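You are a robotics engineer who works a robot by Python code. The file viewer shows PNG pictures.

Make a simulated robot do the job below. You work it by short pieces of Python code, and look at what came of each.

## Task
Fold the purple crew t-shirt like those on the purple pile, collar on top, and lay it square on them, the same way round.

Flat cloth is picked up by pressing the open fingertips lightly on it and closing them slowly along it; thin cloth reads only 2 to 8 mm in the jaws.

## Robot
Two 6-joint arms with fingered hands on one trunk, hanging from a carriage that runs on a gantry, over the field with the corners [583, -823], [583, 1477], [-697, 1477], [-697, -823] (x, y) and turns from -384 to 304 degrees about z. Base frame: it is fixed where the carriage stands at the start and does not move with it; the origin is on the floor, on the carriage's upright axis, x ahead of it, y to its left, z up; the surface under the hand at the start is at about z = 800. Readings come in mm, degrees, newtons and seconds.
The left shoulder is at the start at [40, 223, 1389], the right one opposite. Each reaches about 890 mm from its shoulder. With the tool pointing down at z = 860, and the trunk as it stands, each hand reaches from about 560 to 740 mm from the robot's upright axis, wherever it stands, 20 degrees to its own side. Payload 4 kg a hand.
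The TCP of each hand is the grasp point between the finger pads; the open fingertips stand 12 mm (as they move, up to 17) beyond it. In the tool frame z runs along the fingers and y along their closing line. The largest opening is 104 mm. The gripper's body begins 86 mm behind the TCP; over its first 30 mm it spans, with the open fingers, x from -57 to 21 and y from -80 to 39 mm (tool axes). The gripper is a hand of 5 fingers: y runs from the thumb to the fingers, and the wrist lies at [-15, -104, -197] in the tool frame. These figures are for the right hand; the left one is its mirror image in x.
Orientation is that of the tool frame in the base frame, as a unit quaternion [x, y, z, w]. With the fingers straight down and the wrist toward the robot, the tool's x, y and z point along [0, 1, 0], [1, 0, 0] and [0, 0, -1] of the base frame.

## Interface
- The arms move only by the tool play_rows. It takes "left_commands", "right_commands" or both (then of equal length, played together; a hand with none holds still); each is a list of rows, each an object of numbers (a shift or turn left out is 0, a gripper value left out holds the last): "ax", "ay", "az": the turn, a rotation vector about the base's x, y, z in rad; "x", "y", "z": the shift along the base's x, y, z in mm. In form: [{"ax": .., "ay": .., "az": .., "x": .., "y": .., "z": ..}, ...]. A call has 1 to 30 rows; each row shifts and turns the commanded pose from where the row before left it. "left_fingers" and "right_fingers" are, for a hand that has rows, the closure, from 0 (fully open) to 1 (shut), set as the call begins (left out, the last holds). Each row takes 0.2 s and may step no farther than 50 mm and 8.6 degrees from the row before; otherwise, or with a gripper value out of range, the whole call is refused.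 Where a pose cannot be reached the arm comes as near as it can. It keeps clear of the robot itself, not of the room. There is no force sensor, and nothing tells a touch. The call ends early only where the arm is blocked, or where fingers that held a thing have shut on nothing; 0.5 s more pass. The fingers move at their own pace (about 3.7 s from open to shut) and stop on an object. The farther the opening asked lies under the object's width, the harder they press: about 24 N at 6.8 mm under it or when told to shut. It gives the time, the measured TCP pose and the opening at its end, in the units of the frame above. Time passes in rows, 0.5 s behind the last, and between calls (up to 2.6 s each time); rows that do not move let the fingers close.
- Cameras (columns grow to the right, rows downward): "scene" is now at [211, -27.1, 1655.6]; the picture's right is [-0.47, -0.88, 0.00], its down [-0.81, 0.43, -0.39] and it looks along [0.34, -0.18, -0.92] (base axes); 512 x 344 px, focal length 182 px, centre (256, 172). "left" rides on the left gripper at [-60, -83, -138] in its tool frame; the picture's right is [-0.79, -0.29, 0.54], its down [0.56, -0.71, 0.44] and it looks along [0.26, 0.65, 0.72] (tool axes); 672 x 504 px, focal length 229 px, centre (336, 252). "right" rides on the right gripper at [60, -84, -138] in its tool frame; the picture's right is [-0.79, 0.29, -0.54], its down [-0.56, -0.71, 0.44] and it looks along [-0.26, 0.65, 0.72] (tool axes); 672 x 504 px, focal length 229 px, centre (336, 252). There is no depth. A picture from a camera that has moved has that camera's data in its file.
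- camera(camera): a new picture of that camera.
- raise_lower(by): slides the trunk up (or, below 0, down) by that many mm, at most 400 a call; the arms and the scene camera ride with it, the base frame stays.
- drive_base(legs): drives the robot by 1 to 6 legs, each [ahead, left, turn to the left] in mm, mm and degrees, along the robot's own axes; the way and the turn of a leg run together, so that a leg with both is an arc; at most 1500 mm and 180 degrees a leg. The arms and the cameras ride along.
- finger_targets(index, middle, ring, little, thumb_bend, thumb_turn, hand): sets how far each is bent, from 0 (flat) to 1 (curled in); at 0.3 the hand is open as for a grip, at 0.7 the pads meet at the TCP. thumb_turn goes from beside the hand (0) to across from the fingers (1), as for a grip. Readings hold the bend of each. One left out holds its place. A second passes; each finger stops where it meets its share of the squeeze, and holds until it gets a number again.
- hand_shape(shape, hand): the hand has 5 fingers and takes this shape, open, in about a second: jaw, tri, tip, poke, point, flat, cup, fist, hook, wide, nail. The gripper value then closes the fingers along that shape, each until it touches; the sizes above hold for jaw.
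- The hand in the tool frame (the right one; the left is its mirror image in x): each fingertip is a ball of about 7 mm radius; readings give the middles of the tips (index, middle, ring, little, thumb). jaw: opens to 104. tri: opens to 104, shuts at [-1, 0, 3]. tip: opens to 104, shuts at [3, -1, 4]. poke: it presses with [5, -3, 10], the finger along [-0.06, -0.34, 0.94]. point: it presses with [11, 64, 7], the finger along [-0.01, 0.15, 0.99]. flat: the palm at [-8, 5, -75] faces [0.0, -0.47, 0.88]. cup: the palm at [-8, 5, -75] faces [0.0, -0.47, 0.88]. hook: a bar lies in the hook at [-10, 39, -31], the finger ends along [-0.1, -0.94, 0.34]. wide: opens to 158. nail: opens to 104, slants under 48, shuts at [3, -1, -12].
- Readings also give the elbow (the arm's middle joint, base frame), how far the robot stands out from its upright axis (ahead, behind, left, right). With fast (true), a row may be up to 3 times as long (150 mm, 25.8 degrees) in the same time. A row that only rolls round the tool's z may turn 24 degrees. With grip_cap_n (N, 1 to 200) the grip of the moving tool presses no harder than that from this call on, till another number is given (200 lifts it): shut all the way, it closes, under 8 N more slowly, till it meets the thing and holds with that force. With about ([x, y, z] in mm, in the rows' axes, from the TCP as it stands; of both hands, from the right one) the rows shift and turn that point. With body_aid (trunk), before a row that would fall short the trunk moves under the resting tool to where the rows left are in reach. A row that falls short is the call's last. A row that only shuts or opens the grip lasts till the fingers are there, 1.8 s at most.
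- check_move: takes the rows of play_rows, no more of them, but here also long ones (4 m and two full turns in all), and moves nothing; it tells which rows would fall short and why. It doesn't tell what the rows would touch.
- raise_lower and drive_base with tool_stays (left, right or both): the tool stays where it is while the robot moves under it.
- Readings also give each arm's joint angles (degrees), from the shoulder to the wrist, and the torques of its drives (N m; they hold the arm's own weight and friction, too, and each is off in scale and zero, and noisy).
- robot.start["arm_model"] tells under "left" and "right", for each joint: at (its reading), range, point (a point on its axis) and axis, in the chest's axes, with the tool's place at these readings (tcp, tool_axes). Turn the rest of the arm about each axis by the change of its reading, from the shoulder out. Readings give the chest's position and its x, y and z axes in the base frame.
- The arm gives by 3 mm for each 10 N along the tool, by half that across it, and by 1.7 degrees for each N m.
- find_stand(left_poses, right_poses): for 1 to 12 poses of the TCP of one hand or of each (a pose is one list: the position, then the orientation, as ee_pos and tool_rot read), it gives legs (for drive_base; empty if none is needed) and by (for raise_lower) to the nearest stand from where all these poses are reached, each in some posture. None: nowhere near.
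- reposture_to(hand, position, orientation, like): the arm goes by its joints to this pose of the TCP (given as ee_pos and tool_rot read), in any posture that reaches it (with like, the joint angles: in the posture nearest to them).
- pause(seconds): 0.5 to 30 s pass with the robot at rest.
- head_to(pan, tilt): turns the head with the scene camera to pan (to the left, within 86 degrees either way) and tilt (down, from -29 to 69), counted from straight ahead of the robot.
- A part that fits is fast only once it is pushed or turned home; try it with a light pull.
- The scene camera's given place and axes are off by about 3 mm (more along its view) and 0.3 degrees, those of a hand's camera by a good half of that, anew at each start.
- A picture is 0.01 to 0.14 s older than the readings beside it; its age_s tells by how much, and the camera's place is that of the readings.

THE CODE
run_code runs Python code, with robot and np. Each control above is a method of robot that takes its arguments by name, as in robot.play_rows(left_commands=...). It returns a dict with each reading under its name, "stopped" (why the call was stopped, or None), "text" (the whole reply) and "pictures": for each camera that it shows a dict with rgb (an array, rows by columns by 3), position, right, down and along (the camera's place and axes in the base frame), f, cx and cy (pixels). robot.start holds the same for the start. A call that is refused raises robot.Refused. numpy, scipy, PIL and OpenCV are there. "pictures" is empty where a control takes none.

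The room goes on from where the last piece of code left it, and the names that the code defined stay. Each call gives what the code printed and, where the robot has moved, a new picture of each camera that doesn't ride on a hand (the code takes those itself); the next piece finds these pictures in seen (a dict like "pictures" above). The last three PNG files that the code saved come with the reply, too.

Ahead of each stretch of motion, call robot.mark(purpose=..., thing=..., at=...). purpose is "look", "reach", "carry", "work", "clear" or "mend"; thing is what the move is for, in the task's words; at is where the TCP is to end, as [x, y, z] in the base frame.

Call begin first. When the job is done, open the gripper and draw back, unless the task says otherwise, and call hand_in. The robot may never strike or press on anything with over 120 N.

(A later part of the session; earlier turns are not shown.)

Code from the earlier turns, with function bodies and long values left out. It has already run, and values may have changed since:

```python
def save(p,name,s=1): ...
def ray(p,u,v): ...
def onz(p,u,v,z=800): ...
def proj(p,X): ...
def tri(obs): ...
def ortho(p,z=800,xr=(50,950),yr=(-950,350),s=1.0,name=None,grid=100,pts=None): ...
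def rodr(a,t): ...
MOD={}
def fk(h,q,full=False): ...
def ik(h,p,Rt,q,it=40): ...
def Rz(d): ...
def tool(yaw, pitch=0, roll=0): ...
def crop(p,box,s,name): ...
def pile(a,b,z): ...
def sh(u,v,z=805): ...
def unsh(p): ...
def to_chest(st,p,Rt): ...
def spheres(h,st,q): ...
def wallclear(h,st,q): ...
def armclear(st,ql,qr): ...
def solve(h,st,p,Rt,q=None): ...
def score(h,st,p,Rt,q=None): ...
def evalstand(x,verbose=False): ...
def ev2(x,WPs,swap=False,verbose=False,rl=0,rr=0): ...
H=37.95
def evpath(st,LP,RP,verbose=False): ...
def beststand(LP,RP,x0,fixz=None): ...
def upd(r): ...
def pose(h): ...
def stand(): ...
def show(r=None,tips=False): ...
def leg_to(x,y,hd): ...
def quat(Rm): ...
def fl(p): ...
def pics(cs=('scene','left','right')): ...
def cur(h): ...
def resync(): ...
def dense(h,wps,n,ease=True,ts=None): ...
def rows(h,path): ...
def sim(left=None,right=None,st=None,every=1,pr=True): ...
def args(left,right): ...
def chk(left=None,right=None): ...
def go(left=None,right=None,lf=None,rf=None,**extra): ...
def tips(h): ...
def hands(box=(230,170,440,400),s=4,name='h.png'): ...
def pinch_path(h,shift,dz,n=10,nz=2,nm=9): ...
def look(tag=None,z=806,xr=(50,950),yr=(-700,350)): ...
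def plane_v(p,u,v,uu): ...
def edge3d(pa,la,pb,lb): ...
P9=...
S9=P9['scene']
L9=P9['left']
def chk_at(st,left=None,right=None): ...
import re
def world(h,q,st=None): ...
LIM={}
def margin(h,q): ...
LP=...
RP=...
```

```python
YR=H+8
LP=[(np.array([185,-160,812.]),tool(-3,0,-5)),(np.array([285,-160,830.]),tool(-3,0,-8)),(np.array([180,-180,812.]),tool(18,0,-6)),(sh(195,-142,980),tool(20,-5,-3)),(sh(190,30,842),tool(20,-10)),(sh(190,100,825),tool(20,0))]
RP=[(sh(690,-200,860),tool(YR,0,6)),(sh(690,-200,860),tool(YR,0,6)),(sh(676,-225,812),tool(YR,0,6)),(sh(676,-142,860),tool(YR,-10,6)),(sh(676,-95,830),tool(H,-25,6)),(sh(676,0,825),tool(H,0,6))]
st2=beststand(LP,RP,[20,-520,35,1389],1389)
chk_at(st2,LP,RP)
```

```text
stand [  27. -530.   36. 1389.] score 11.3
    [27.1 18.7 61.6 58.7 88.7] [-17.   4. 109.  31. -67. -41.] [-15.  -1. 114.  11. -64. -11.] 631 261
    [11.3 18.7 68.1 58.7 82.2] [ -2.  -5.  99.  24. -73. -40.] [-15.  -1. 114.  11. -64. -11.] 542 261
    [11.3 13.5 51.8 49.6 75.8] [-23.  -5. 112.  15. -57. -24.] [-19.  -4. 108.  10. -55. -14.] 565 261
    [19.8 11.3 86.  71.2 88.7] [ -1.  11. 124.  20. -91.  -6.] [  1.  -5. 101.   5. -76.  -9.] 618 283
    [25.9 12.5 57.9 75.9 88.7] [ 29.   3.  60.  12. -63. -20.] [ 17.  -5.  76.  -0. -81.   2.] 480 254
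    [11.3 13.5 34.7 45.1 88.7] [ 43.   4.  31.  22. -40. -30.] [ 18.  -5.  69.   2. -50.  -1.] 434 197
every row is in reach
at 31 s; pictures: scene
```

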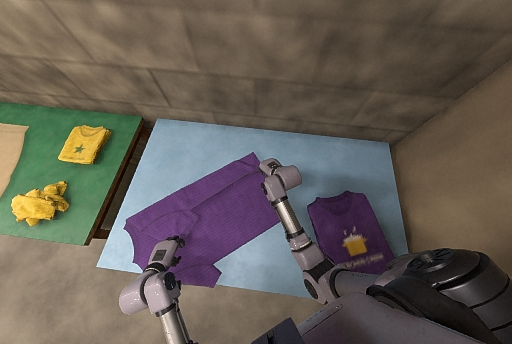

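```python
robot.mark(purpose='reach',thing='purple t-shirt, near sleeve hanging over the table edge',at=[185,-160,812])
r=upd(robot.drive_base(legs=[leg_to(27,-530,36)]));resync();show()
lp=dense('left',[(np.array([185,-160,842.]),tool(-3,0,-5))],12)
rp=dense('right',[(sh(676,-222,850),tool(YR,0,6))],12)
def trygo(lp=None,rp=None,**kw):
    m=sim(lp,rp,pr=False);t=robot.check_move(**args(lp,rp))['text']
    if 'every row is in reach' in t:
        print('margin',round(m,1));go(lp,rp,**kw);return True
    print('NOT PLAYED',m,t);return False
if trygo(lp,rp,lf=0.0,rf=0.65):
    show(tips=True);P10=look(xr=(-50,850))
```

```text
t 32.8 stopped None stand [  27.8 -528.9   35.9 1389.1]
  left [ 166.3 -136.1  874.6] uv [ 226. -227.] gap 32.5 q [-21.3   4.1 122.7  19.7 -68.  -26.5] tq [ 4.06  2.4  10.91 -0.48  0.8   0.1 ]
  right [ 524.3 -430.4  874.5] uv [ 679. -126.] gap 31.9 q [ -3.6 -10.4 104.2  -7.  -63.4  -5.9] tq [ 7.22 -0.78  9.46 -0.7   0.8  -0.04]
margin 1.6
left err [0.1 0.6 0.7] [0.1 0.  0.1] gap 98.6
right err [-0.5  0.2 -0.2] [-0.2 -0.3  0.3] gap 36.5
t 35.6 stopped None stand [  27.7 -529.1   35.9 1389.1]
  left [ 185.1 -159.4  842.7] uv [ 256. -226.] gap 98.6 q [-17.2   4.4 115.3  30.4 -71.  -37.9] tq [ 5.95  2.37 10.86 -0.26  0.6   0.13]
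     [[-11.2, 57.8, 2.7], [9.6, 58.7, 4.2], [31.2, 59.3, 0.0], [53.9, 52.7, -17.2], [0.2, -59.8, 1.7]] [0.3, 0.3, 0.3, 0.32, 0.34, 0.98]
  right [ 446.2 -487.4  849.8] uv [ 676. -222.] gap 36.5 q [-19.   -4.6 115.4   9.2 -61.3 -13.1] tq [ 3.29  0.93  9.4  -0.49  0.63 -0.02]
     [[7.9, 25.0, 4.0], [-10.1, 25.5, 4.7], [-28.0, 25.5, -0.1], [-49.2, 26.2, -11.8], [0.2, -26.1, 3.5]] [0.56, 0.56, 0.56, 0.56, 0.56, 1.0]
at 36 s; pictures: scene, l.png, r.png, s.png
```

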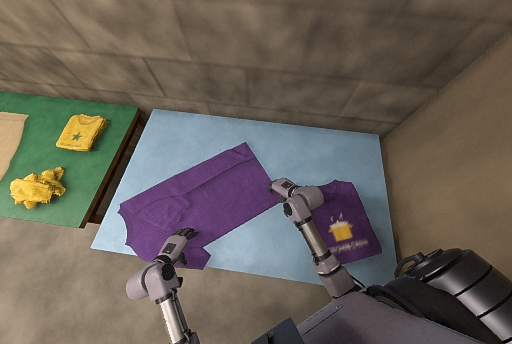

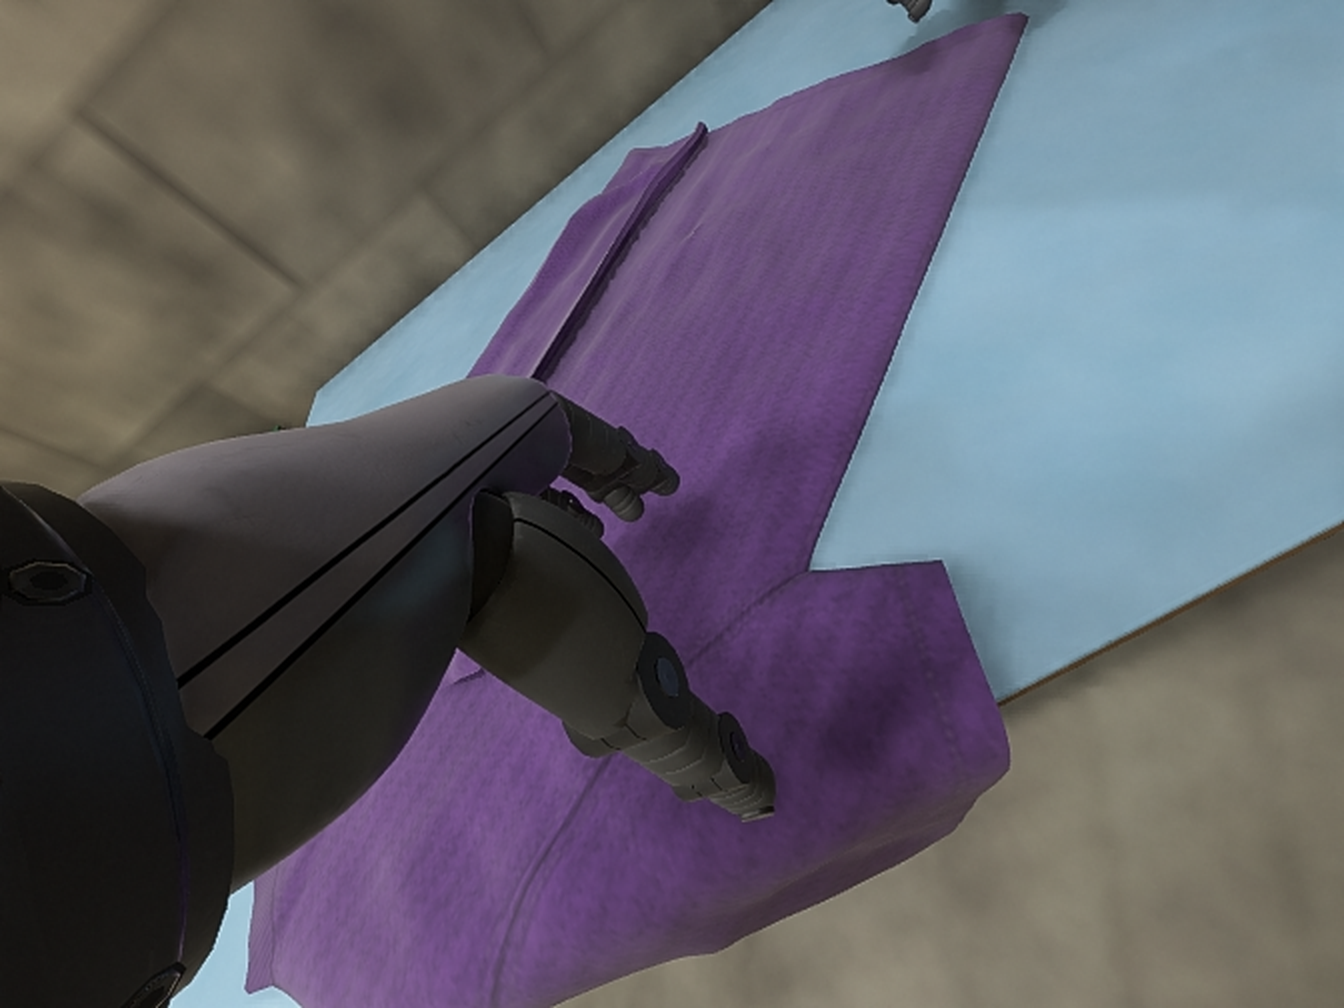

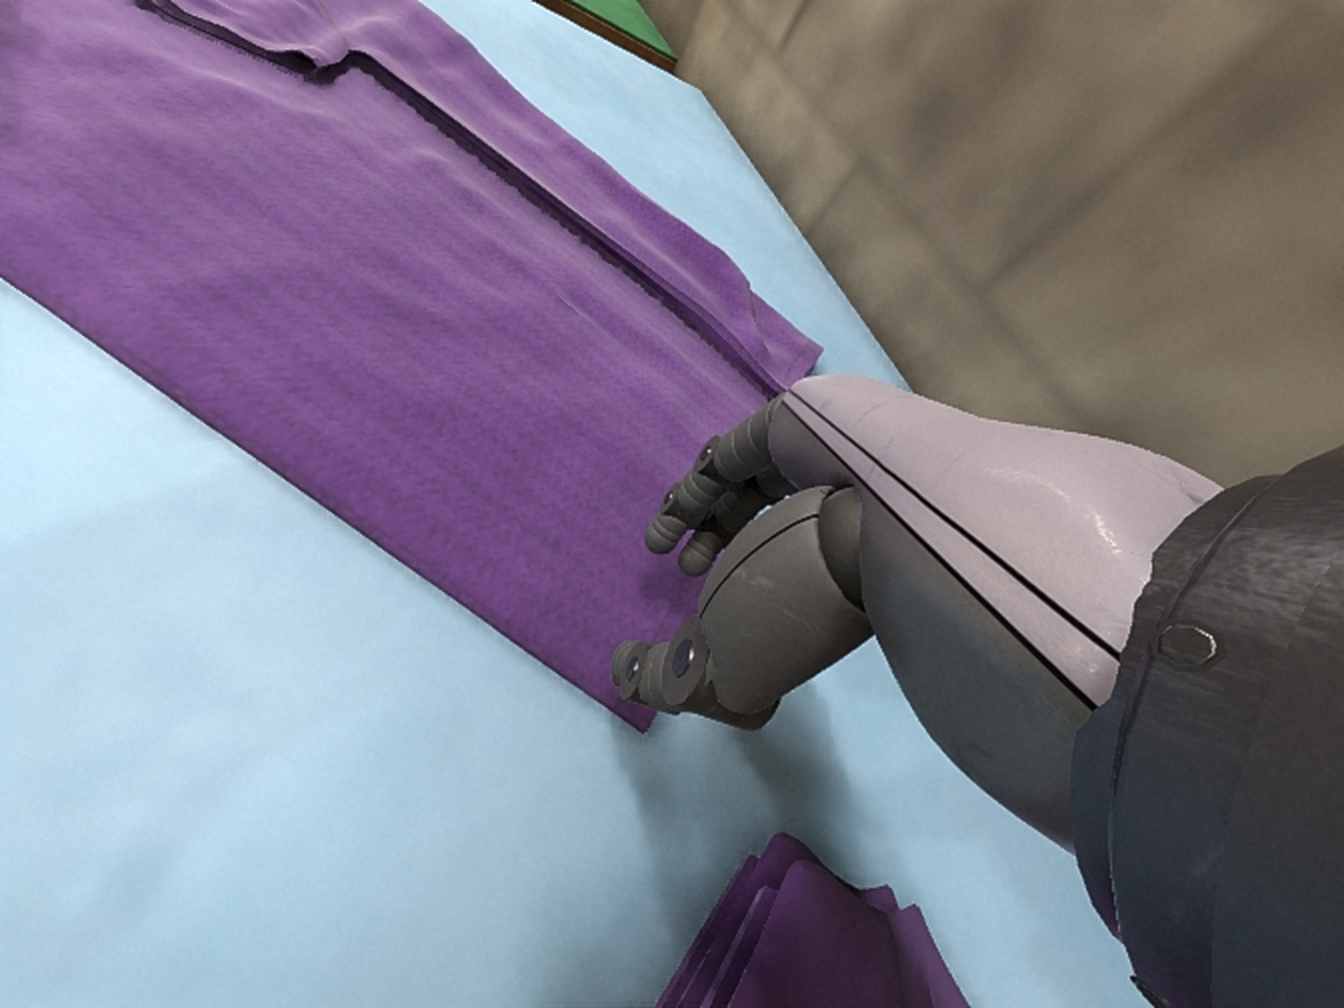

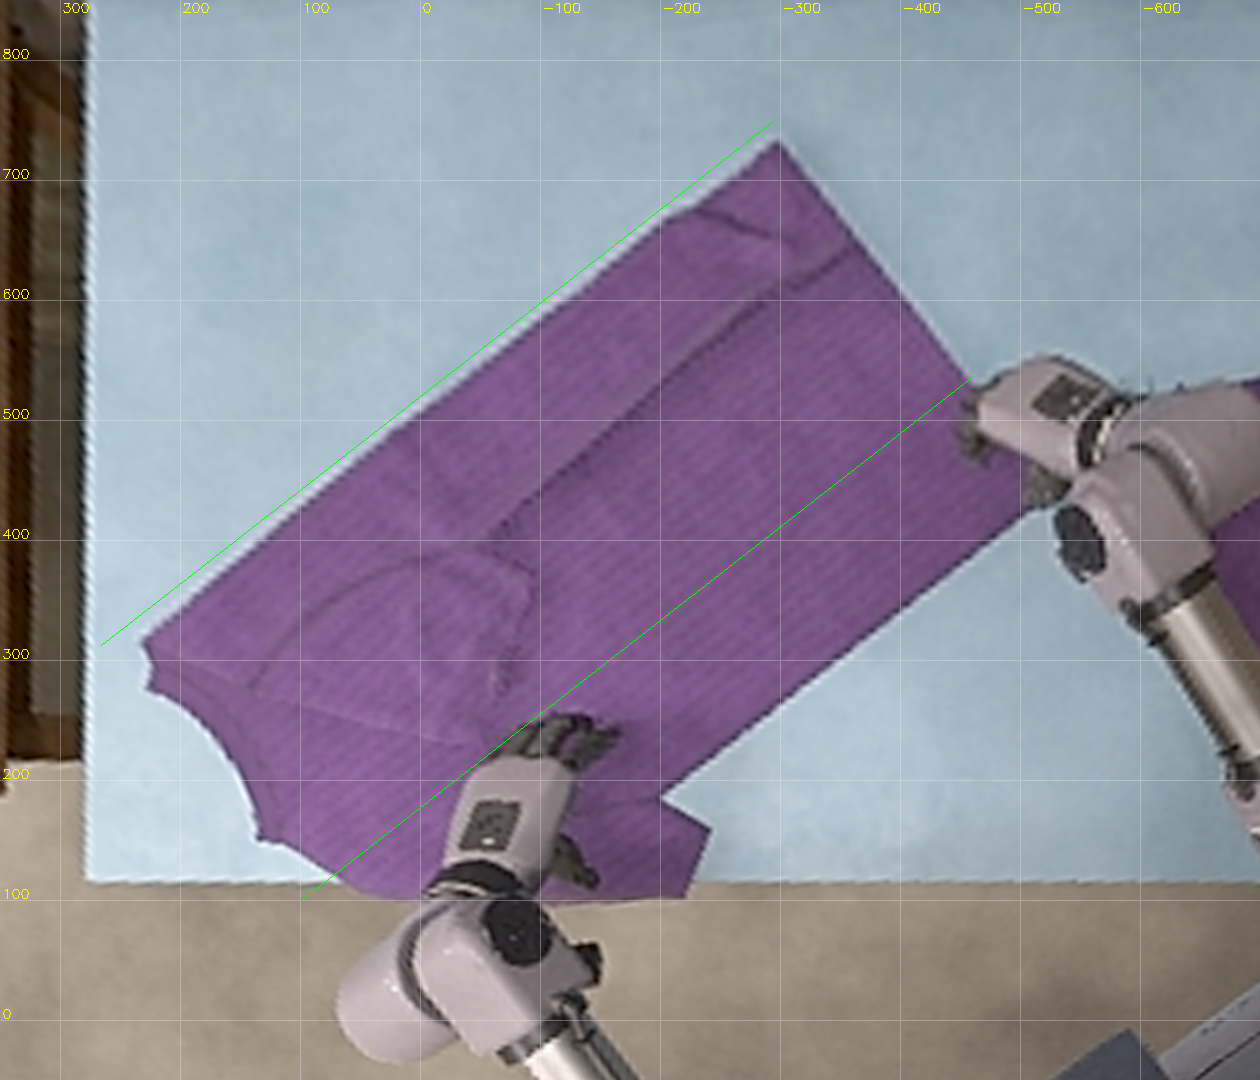

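```python
L10=P10['left']
print([onz(L10,u/2,v/2,801).round(1) for u,v in [(1000,703),(1340,524)]],tips('left').round(0))
RL=tool(-3,0,-5)
go(dense('left',[(np.array([186,-162,813.]),RL)],4));show(tips=True)
robot.mark(purpose='work',thing='purple t-shirt, draw the hanging near sleeve up onto the table',at=[283,-165,830])
go(pinch_path('left',np.array([48,-2.5,0.]),-1.0,n=19,nm=18),lf=1);show(tips=True)
P11=look(xr=(-50,850))
```

```text
[array([ 117.3, -229.8,  801. ]), array([ 117.9, -331.8,  801. ])] [[ 242. -174.  841.]
 [ 244. -153.  838.]
 [ 246. -131.  840.]
 [ 241. -107.  855.]
 [ 125. -156.  841.]]
left err [0.5 0.1 1.2] [ 0.1 -0.2  0.2] gap 98.6
t 36.8 stopped None stand [  27.7 -528.9   35.9 1389.1]
  left [ 186.5 -161.9  814.2] uv [ 259. -227.] gap 98.6 q [-16.9   3.4 109.9  30.7 -66.8 -41. ] tq [ 4.31  1.14  9.44 -0.33  0.39 -0.01]
     [[-11.2, 57.8, 2.7], [9.6, 58.7, 4.2], [31.2, 59.3, 0.0], [53.9, 52.7, -17.2], [0.2, -59.8, 1.7]] [0.3, 0.3, 0.3, 0.32, 0.34, 0.98]
  right [ 446.3 -487.   849.9] uv [ 675. -222.] gap 36.5 q [-19.   -4.6 115.4   9.2 -61.3 -13.1] tq [ 3.18  0.55  9.21 -0.57  0.73 -0.05]
     [[7.9, 25.0, 4.0], [-10.1, 25.5, 4.7], [-28.0, 25.5, -0.1], [-49.2, 26.2, -11.8], [0.2, -26.1, 3.5]] [0.56, 0.56, 0.56, 0.56, 0.56, 1.0]
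left err [2.  1.3 2.2] [ 0.2 -0.1  0.1] gap 2.0
t 41.2 stopped None stand [  28.  -528.8   35.9 1389. ]
  left [ 236.  -163.2  814.2] uv [ 291. -189.] gap 2.0 q [-10.2  -2.7 104.5  25.2 -68.8 -42.2] tq [ 5.65 -0.17  7.8  -0.42 -0.01  0.01]
     [[-5.5, 4.8, 4.3], [9.5, 7.2, 4.1], [26.7, -0.1, 0.5], [42.7, 0.8, -13.2], [0.8, -14.1, 3.0]] [0.7, 0.7, 0.72, 0.72, 0.66, 1.0]
  right [ 446.9 -487.   850. ] uv [ 676. -221.] gap 36.5 q [-19.   -4.6 115.4   9.2 -61.3 -13.1] tq [ 3.37  0.66  9.4  -0.56  0.69 -0.04]
     [[7.9, 25.0, 4.0], [-10.1, 25.5, 4.7], [-28.0, 25.5, -0.1], [-49.2, 26.2, -11.8], [0.2, -26.1, 3.5]] [0.56, 0.56, 0.56, 0.56, 0.56, 1.0]
at 42 s; pictures: scene, l.png, r.png, s.png
```

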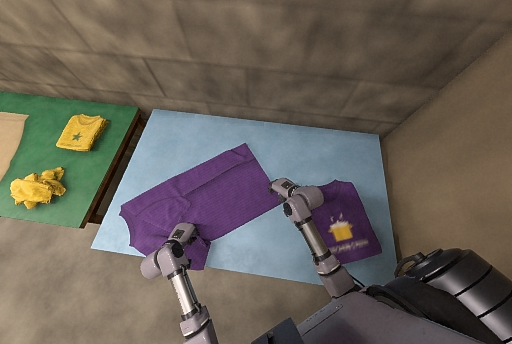

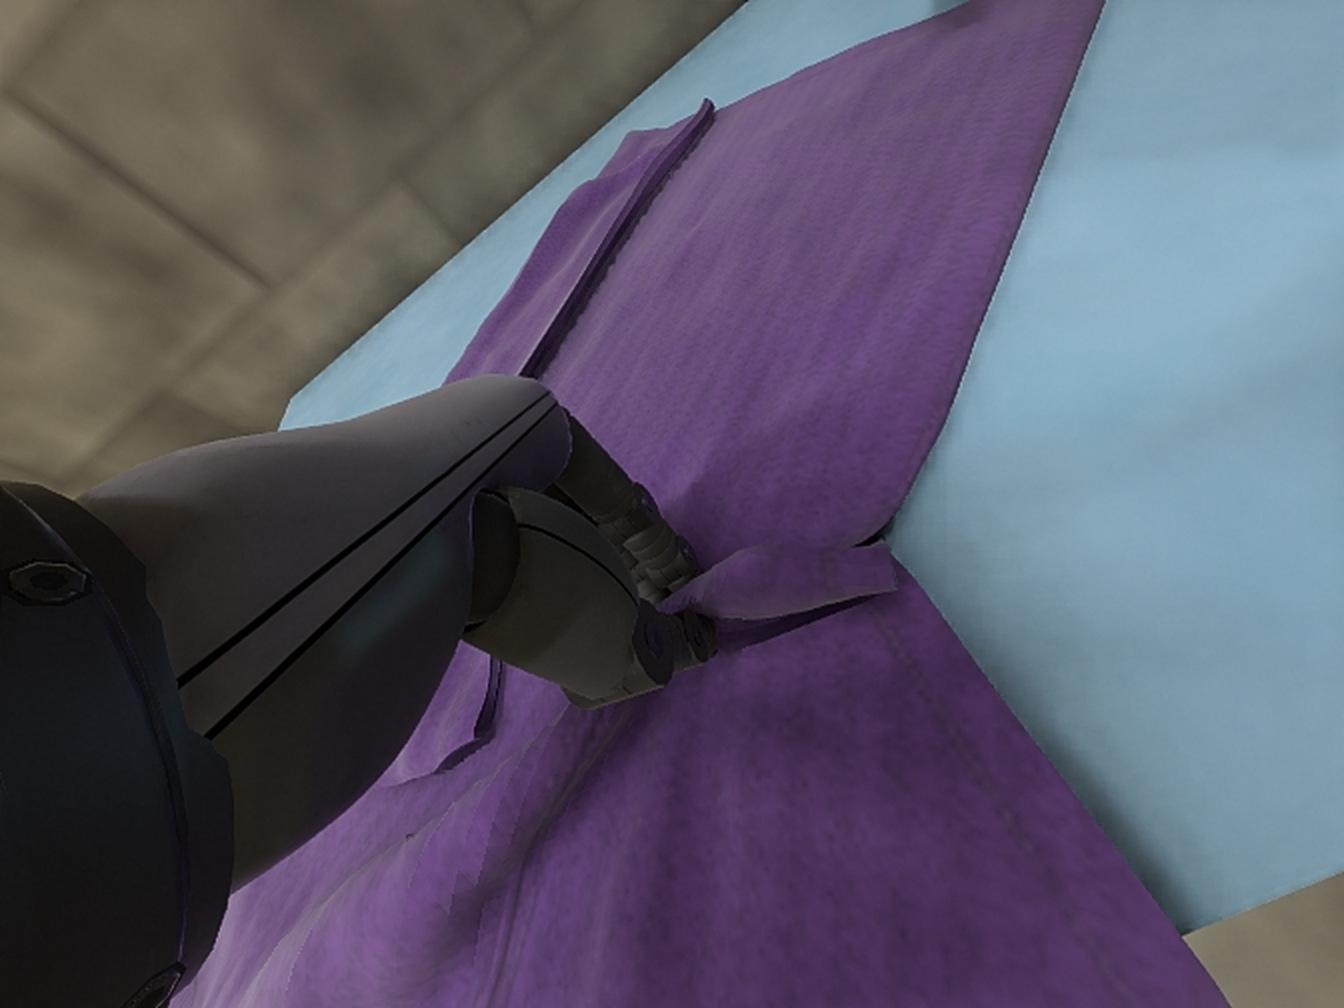

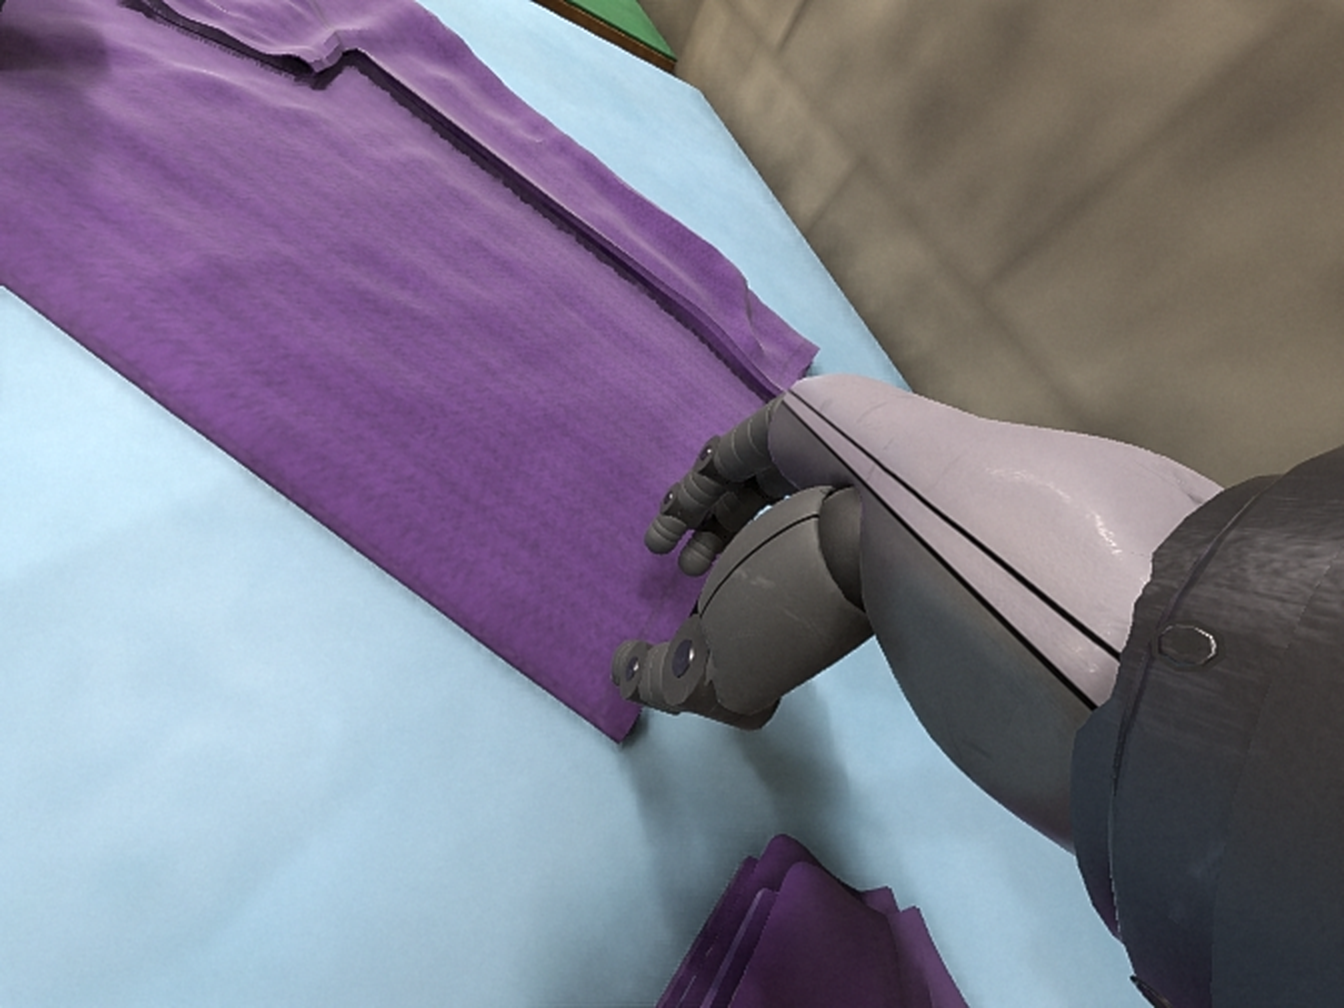

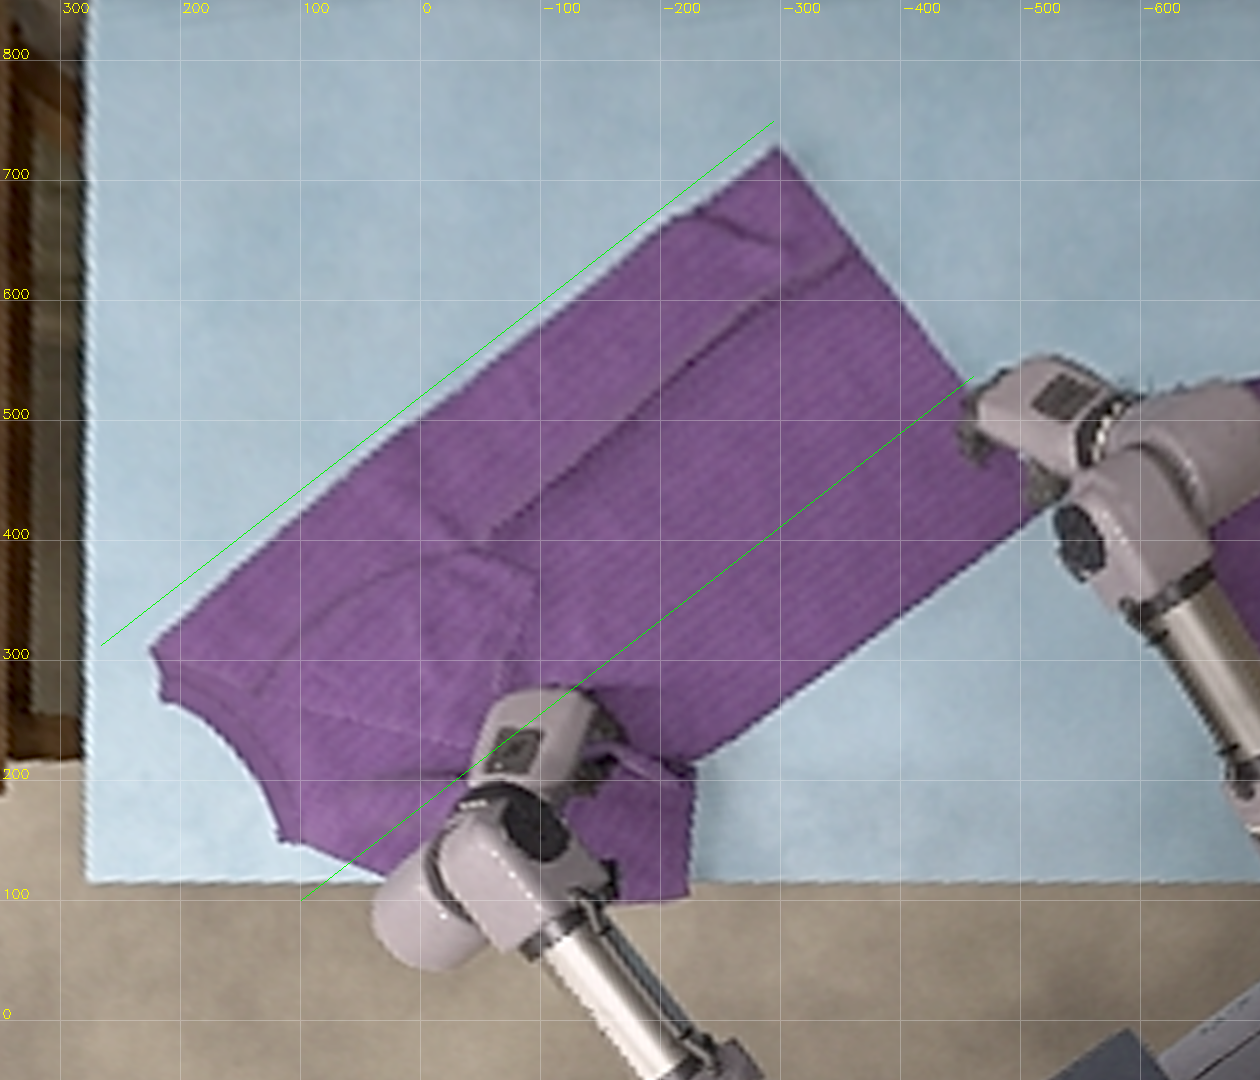

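```python
lp=dense('left',[(np.array([243,-158,830.]),tool(-2,0,-6)),(np.array([262,-144,840.]),tool(0,0,-7))],5)
trygo(lp)
robot.mark(purpose='reach',thing='purple t-shirt, near cuff',at=[165,-190,813])
lp=dense('left',[(np.array([258,-146,848.]),tool(1,0,-7)),(np.array([235,-158,866.]),tool(7,0,-7)),(np.array([175,-185,858.]),tool(24,0,-6))],11,ts=[0,4,6,11])
if trygo(lp,lf=0.55):
    show();P12=look(xr=(-50,850))
```

```text
margin 16.8
left err [1.  0.8 0.1] [ 0.3 -0.3 -0.1] gap 0.0
margin 1.8
left err [0.6 0.6 1. ] [ 0.  -0.3 -0. ] gap 46.7
t 46.5 stopped None stand [  27.8 -529.    35.9 1389.1]
  left [ 175.6 -184.4  859. ] uv [ 270. -249.] gap 46.7 q [-25.6  -9.4 121.8   8.4 -61.9 -18.3] tq [ 1.86 -2.27 11.01 -0.5   0.67  0.12]
  right [ 446.5 -487.3  849.9] uv [ 676. -222.] gap 36.5 q [-19.   -4.6 115.4   9.2 -61.3 -13.1] tq [ 2.98  0.08  9.33 -0.61  0.76 -0.05]
at 46 s; pictures: scene, l.png, r.png, s.png
```

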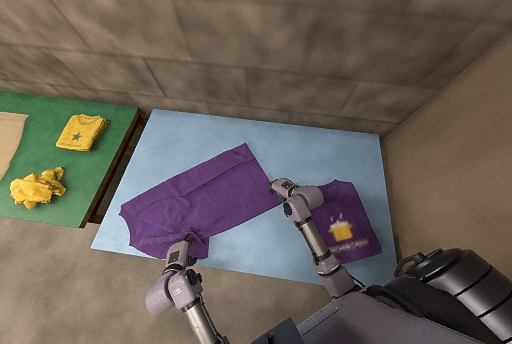

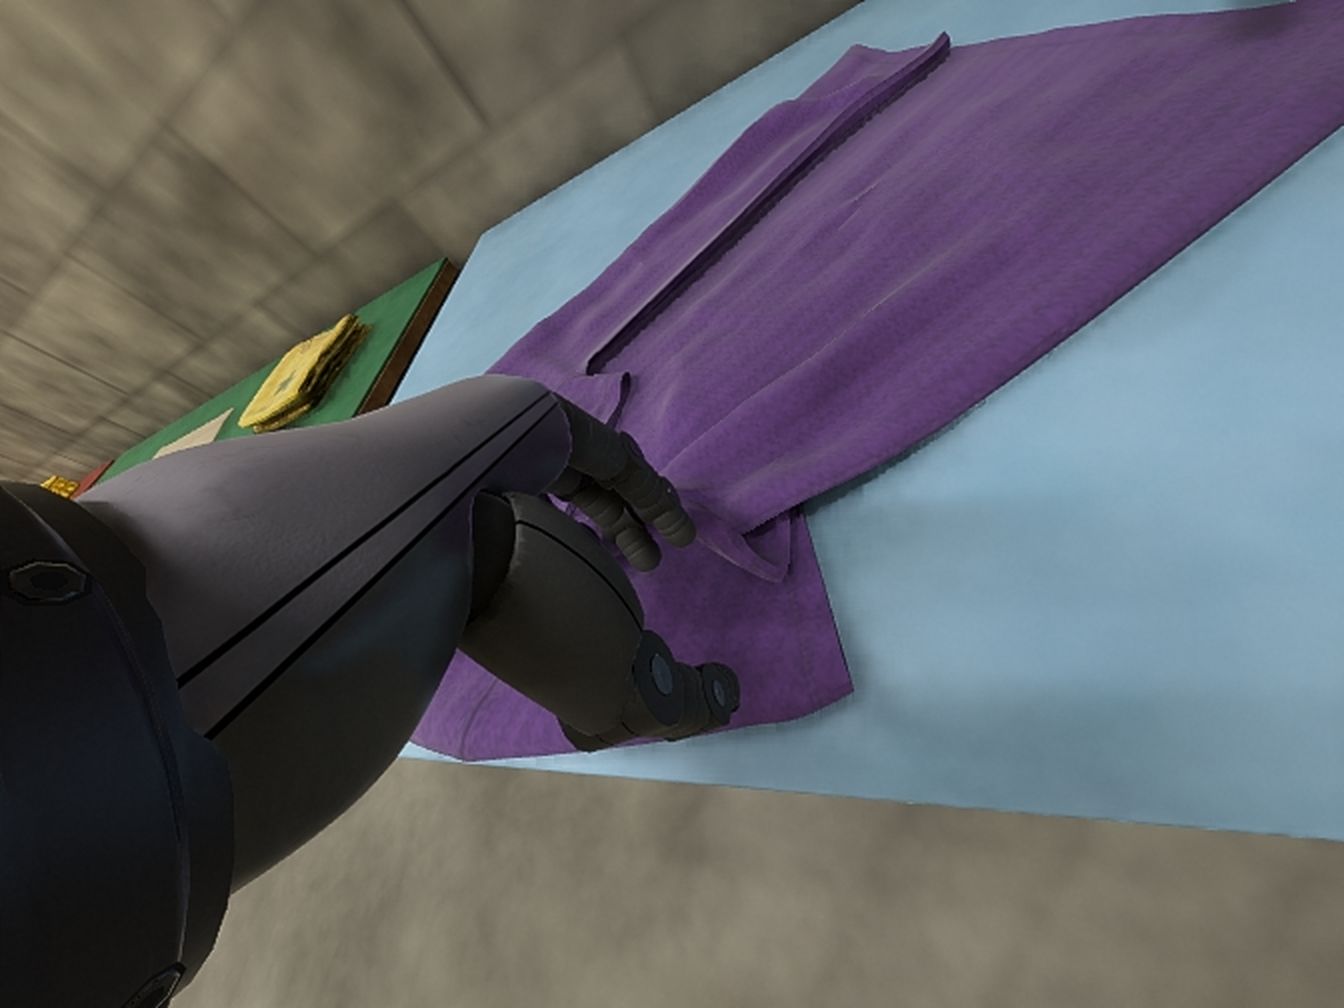

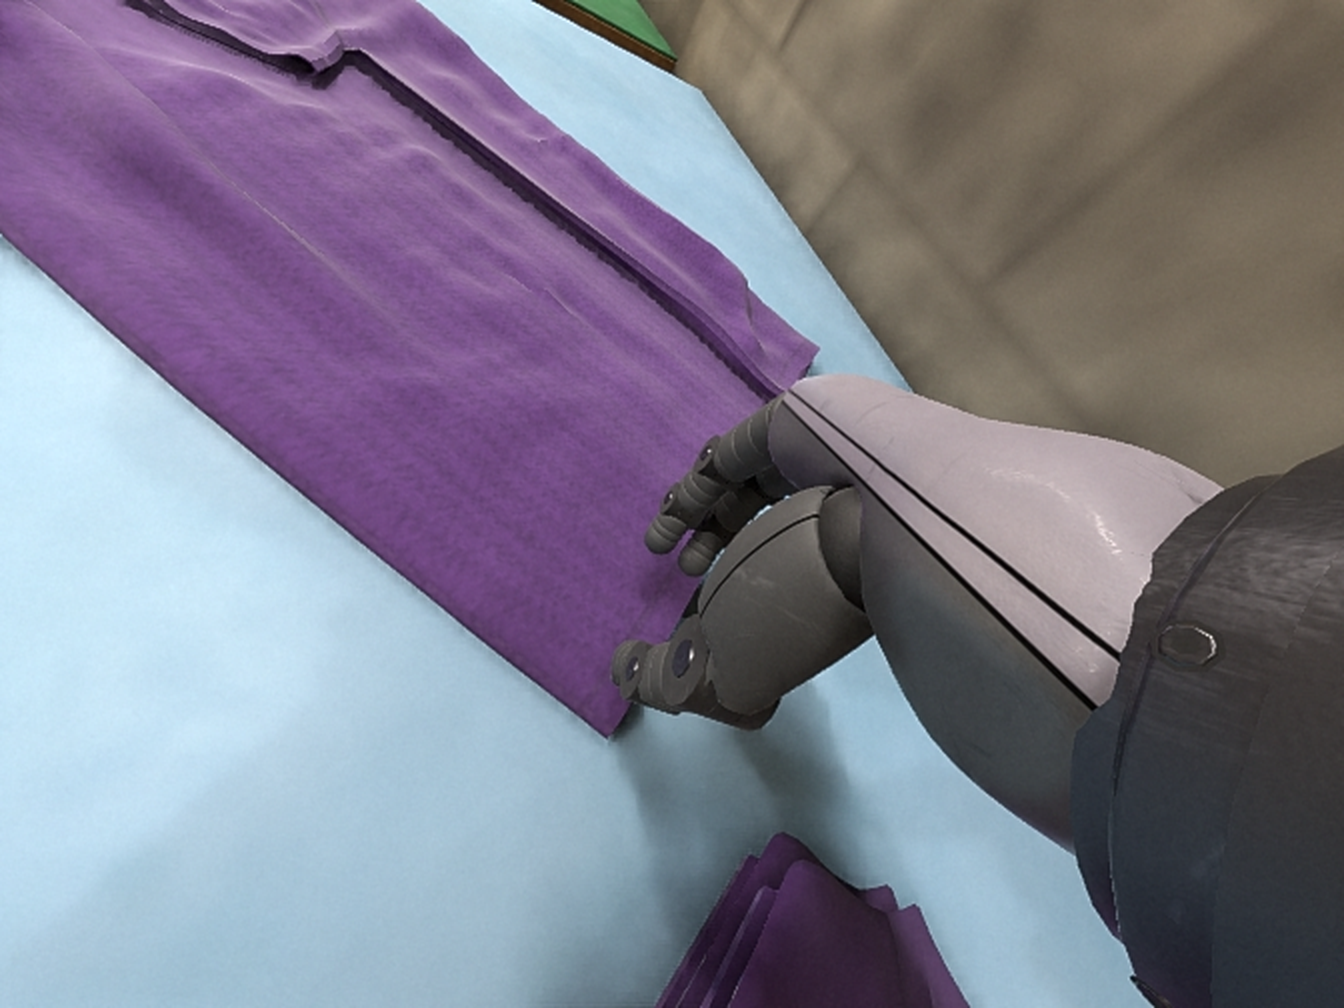

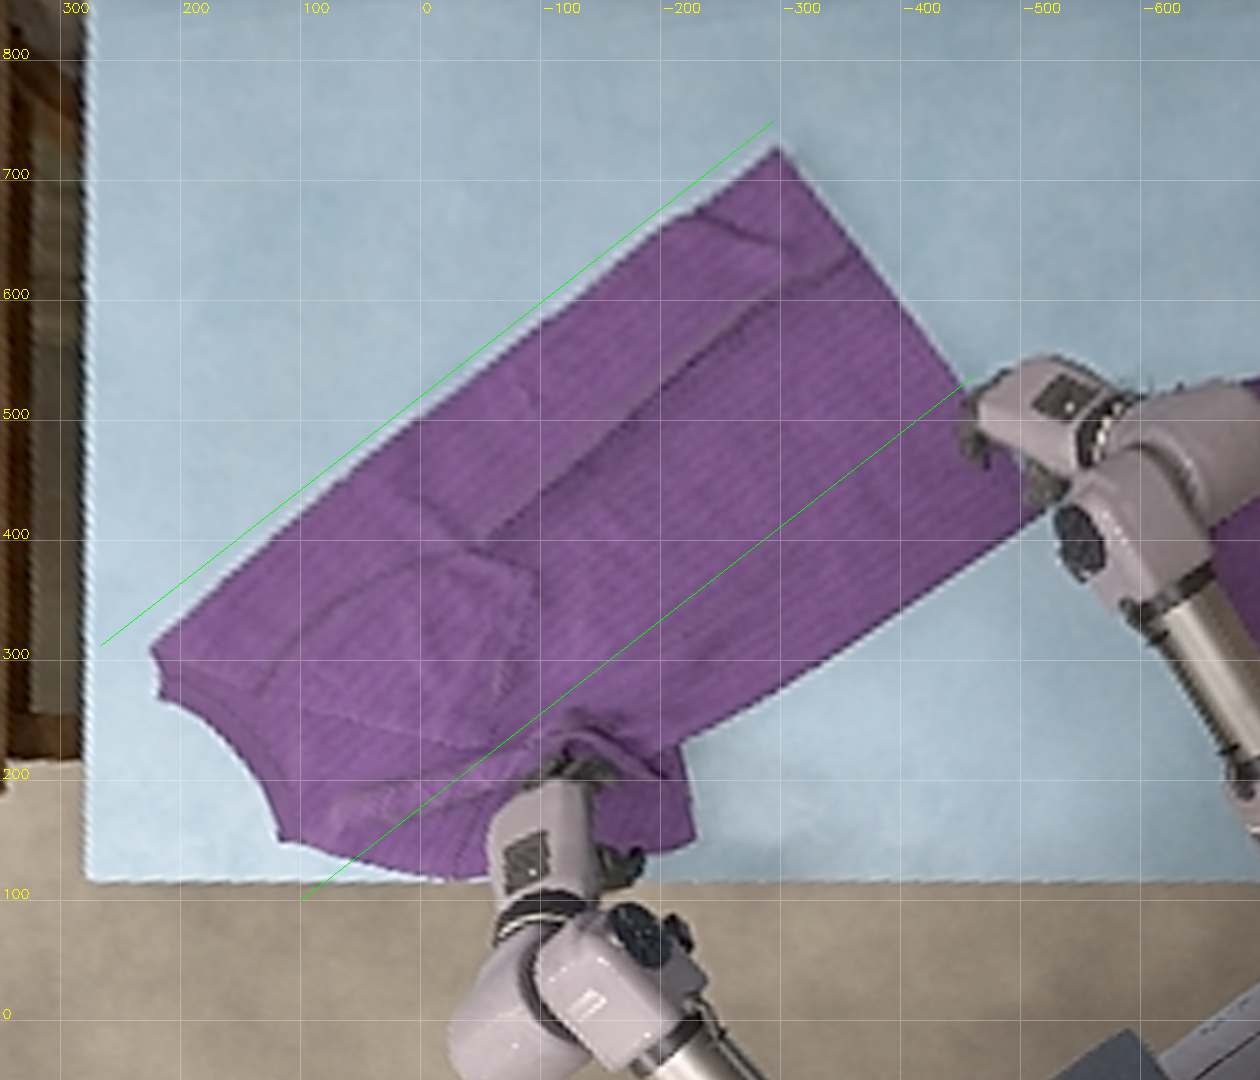

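```python
L12,R12=P12['left'],P12['right']
for nm,(u,v),z in [('C',(853,691),804),('cuff',(803,510),804),('top1',(790,719),804),('top2',(610,748),804),('shoulder',(465,761),804),('ridge tip',(783,580),820),('ridge2',(695,538),825)]:
    q=onz(L12,u/2,v/2,z);print(nm,q.round(0),unsh(q).round(0))
for nm,(u,v),z in [('B',(609,738),805),('side',(450,613),805),('side',(200,415),805),('hem',(632,702),805),('farfold',(819,348),808)]:
    q=onz(R12,u/2,v/2,z);print(nm,q.round(0),unsh(q).round(0))
ortho(L12,z=806,xr=(80,330),yr=(-300,0),s=4,name='o1.png',grid=50)
```

```text
C [ 154. -233.  804.] [ 296. -297.]
cuff [ 238. -220.  804.] [ 337. -222.]
top1 [ 143. -208.  804.] [ 269. -289.]
top2 [ 129. -124.  804.] [ 194. -249.]
shoulder [119. -32. 804.] [ 116. -200.]
ridge tip [ 196. -212.  820.] [ 305. -251.]
ridge2 [ 220. -172.  825.] [ 288. -206.]
B [ 429. -525.  805.] [ 695. -259.]
side [ 384. -461.  805.] [ 617. -255.]
side [ 318. -366.  805.] [ 501. -249.]
hem [ 443. -516.  805.] [ 697. -243.]
farfold [ 742. -291.  808.] [702. 132.]
at 46 s; pictures: o1.png
```

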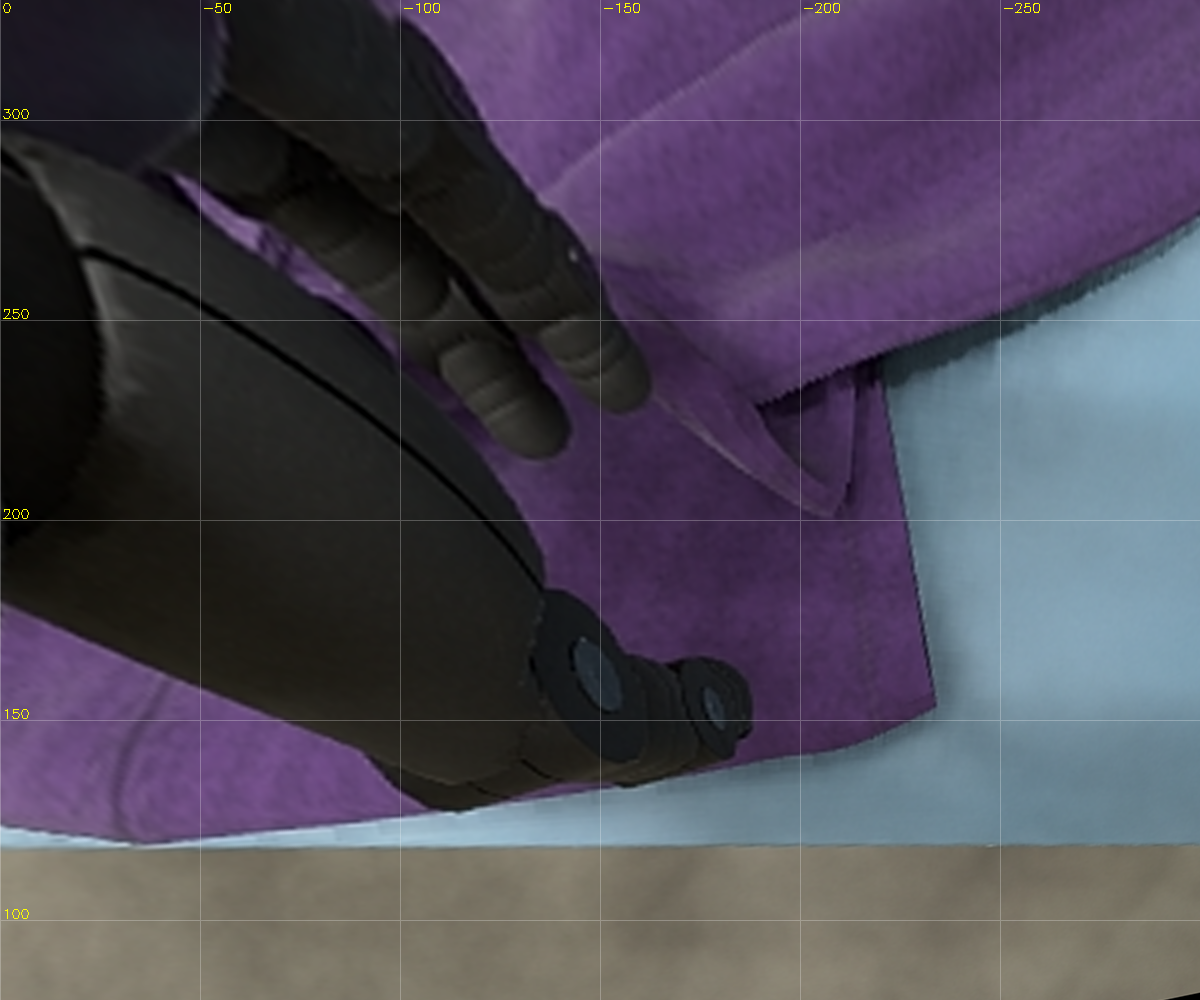

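```python
YL=19;RL=tool(YL,0,-6.5);RR=tool(YR,0,5)
dl=Rz(YL)[:,0];dr=Rz(YR)[:,0]
GL=np.array([168,-193,0.]);GR=sh(664,-228,0)
robot.mark(purpose='reach',thing='purple t-shirt, pinch near cuff and near hem corner',at=fl(GL+[0,0,813]))
lp=dense('left',[(GL+[-3,-1,835],RL),(GL+[0,0,813.3],RL)],6)
rp=dense('right',[(GR+[0,0,830],RR),(GR+[0,0,813.3],RR)],6)
sim(lp,rp,every=5)
if trygo(lp,rp,lf=0.68):
    show(tips=True);print(tips('left').round(0));print([unsh(t).round(0) for t in tips('right')])
    P13=hands(box=(280,190,480,400))
```

```text
0  l m  2.6 dq  1 w 536 [-26.  -9. 122.   9. -62. -19.] r m 10.8 dq  1 w 267 [-19.  -5. 115.   9. -61. -13.] arms 196
5  l m  8.6 dq  1 w 550 [-26.  -6. 114.  15. -56. -24.] r m  7.3 dq  1 w 275 [-20.  -7. 109.   7. -54. -15.] arms 203
margin 2.6
left err [0.9 1.4 1.1] [ 0.1 -0.  -0. ] gap 32.8
right err [0.4 0.7 0.9] [ 0.2 -0.   0.2] gap 36.8
t 48.1 stopped None stand [  27.8 -529.    35.9 1389.2]
  left [ 168.9 -191.6  814.4] uv [ 272. -259.] gap 32.8 q [-25.8  -6.  114.5  14.6 -56.  -23.7] tq [ 0.29 -0.94  9.55 -0.55  0.53  0.01]
     [[-7.7, 23.5, 3.6], [9.4, 24.0, 2.8], [27.9, 23.7, 0.0], [48.2, 25.3, -12.0], [-0.7, -25.0, 3.5]] [0.57, 0.58, 0.57, 0.57, 0.57, 1.0]
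  right [ 435.  -481.1  814.2] uv [ 664. -227.] gap 36.8 q [-19.6  -7.  109.2   7.7 -54.4 -15.5] tq [ 2.05  0.35  8.88 -0.56  0.62 -0.09]
     [[7.9, 25.0, 4.0], [-10.3, 24.9, 4.3], [-28.0, 25.5, -0.1], [-49.2, 26.2, -11.8], [0.2, -26.1, 3.5]] [0.56, 0.56, 0.56, 0.56, 0.56, 1.0]
[[ 194. -192.  812.]
 [ 189. -175.  811.]
 [ 182. -158.  811.]
 [ 177. -137.  821.]
 [ 146. -201.  811.]]
[array([ 652., -204.]), array([ 670., -201.]), array([ 688., -198.]), array([ 710., -194.]), array([ 667., -253.])]
at 48 s; pictures: scene, h.png
```

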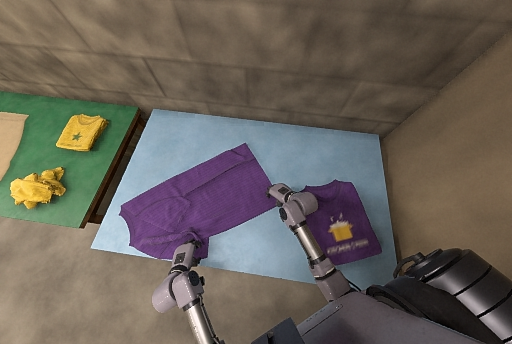

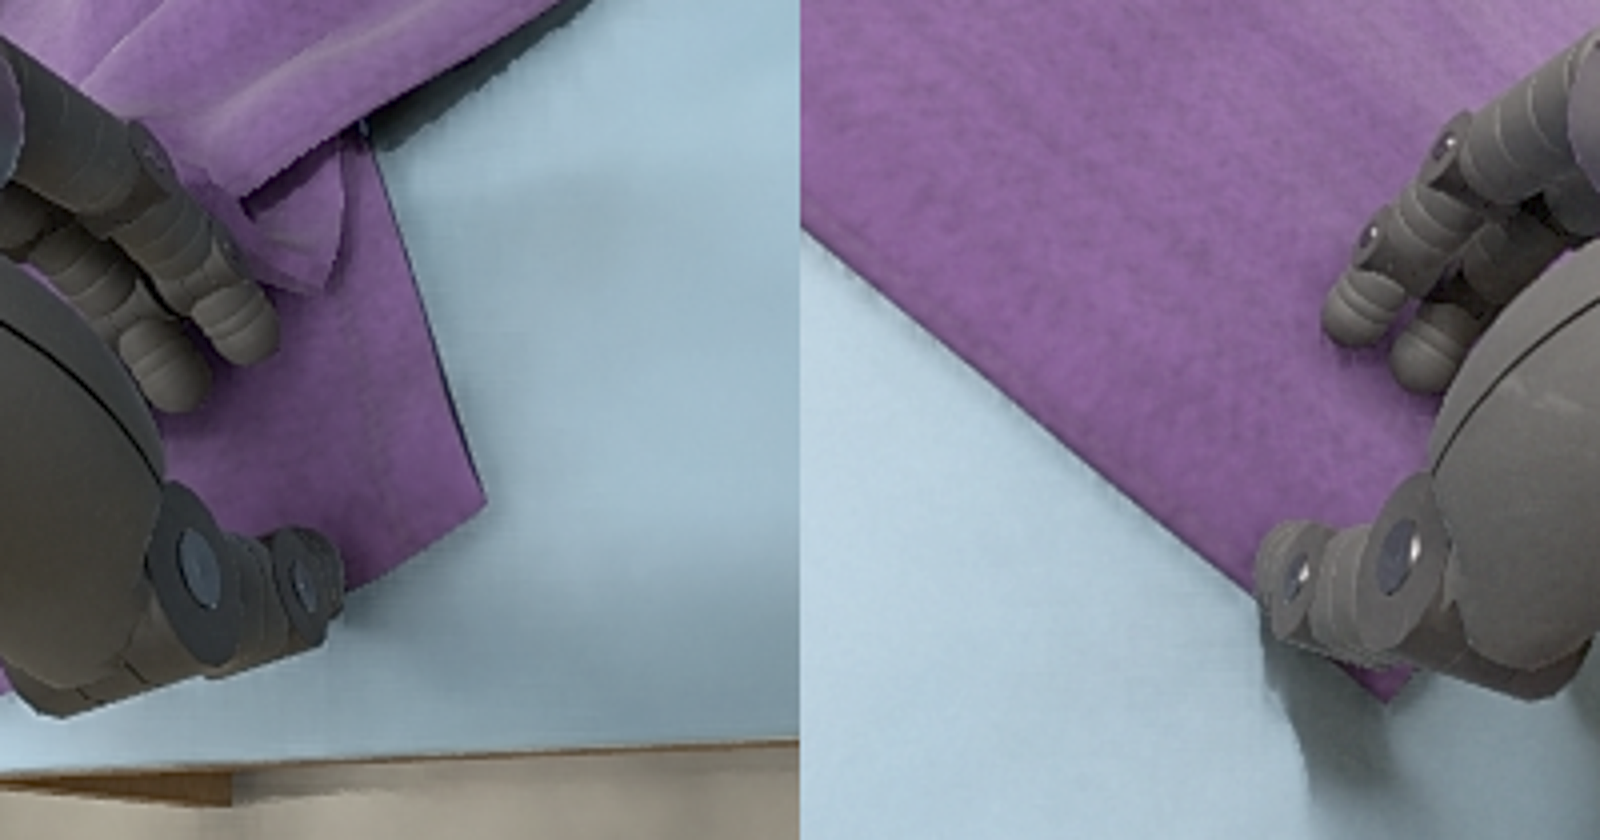

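```python
go(pinch_path('left',10*dl,-1.5,n=8,nm=6),pinch_path('right',15*dr,-1.8,n=8,nm=7),lf=1,rf=1);show(tips=True)
P14=hands(box=(280,190,480,400))
robot.mark(purpose='work',thing='purple t-shirt, fold near side in',at=fl(sh(666,-108,830)))
lp=dense('left',[(sh(262,-256,838),tool(14,0,-6)),(sh(225,-292,868),tool(5,0,-5)),(sh(200,-312,888),tool(0,0,-4))],9)
rp=dense('right',[(sh(665,-213,822),RR),(sh(666,-208,832),RR)],9)
sim(lp,rp,every=4)
if trygo(lp,rp):
    show();P15=look(xr=(-50,850))
```

```text
left err [2.  1.8 2.6] [ 0.3 -0.2  0. ] gap 0.0
right err [1.9 0.7 3. ] [ 0.2 -0.4  0.3] gap 0.0
t 50.2 stopped None stand [  28.2 -528.7   35.9 1389.1]
  left [ 179.5 -187.9  814.4] uv [ 275. -248.] gap 0.0 q [-24.2  -6.7 113.4  13.9 -56.4 -23.7] tq [-0.27 -0.89  7.49 -0.47  0.18  0.01]
     [[-5.8, 4.2, 5.1], [10.4, 2.4, 4.3], [26.0, -0.7, 0.3], [43.4, 1.1, -11.8], [0.9, -8.7, 3.7]] [0.69, 0.71, 0.72, 0.72, 0.7, 1.0]
  right [ 446.9 -470.3  814.5] uv [ 663. -211.] gap 0.0 q [-17.2  -7.2 107.3   7.1 -54.6 -15.2] tq [ 1.16 -0.48  6.2  -0.64 -0.14 -0.11]
     [[5.9, 4.4, 4.6], [-9.9, 3.6, 3.7], [-26.5, 0.0, -0.3], [-43.1, 0.9, -12.2], [0.1, -9.8, 4.9]] [0.69, 0.7, 0.72, 0.72, 0.7, 1.0]
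0  l m  9.7 dq  2 w 557 [-25.  -6. 115.  15. -58. -24.] r m  7.0 dq  0 w 284 [-17.  -7. 107.   7. -55. -15.] arms 205
4  l m 18.6 dq  5 w 601 [-30.   7. 125.  26. -64. -27.] r m  7.6 dq  1 w 282 [-17.  -7. 109.   7. -57. -14.] arms 266
8  l m 11.9 dq  3 w 645 [-38.  24. 132.  36. -59. -24.] r m  7.6 dq  0 w 284 [-17.  -7. 110.   7. -58. -14.] arms 266
margin 7.0
left err [0.9 1.  0.3] [ 0.3 -0.2  0. ] gap 0.0
right err [-0.2 -0.3  0. ] [0.1 0.  0.2] gap 0.0
t 53.8 stopped None stand [  27.7 -529.1   35.9 1389.1]
  left [  83.9 -166.6  888.3] uv [ 200. -311.] gap 0.0 q [-37.6  23.8 132.1  36.3 -58.5 -23.7] tq [-1.36  5.74 10.34 -0.4   0.76  0.15]
  right [ 451.4 -471.4  832. ] uv [ 666. -208.] gap 0.0 q [-16.7  -6.8 110.3   7.1 -58.3 -14.4] tq [ 4.18  0.16  9.46 -0.54  0.7  -0.03]
at 54 s; pictures: scene, l.png, r.png, s.png
```

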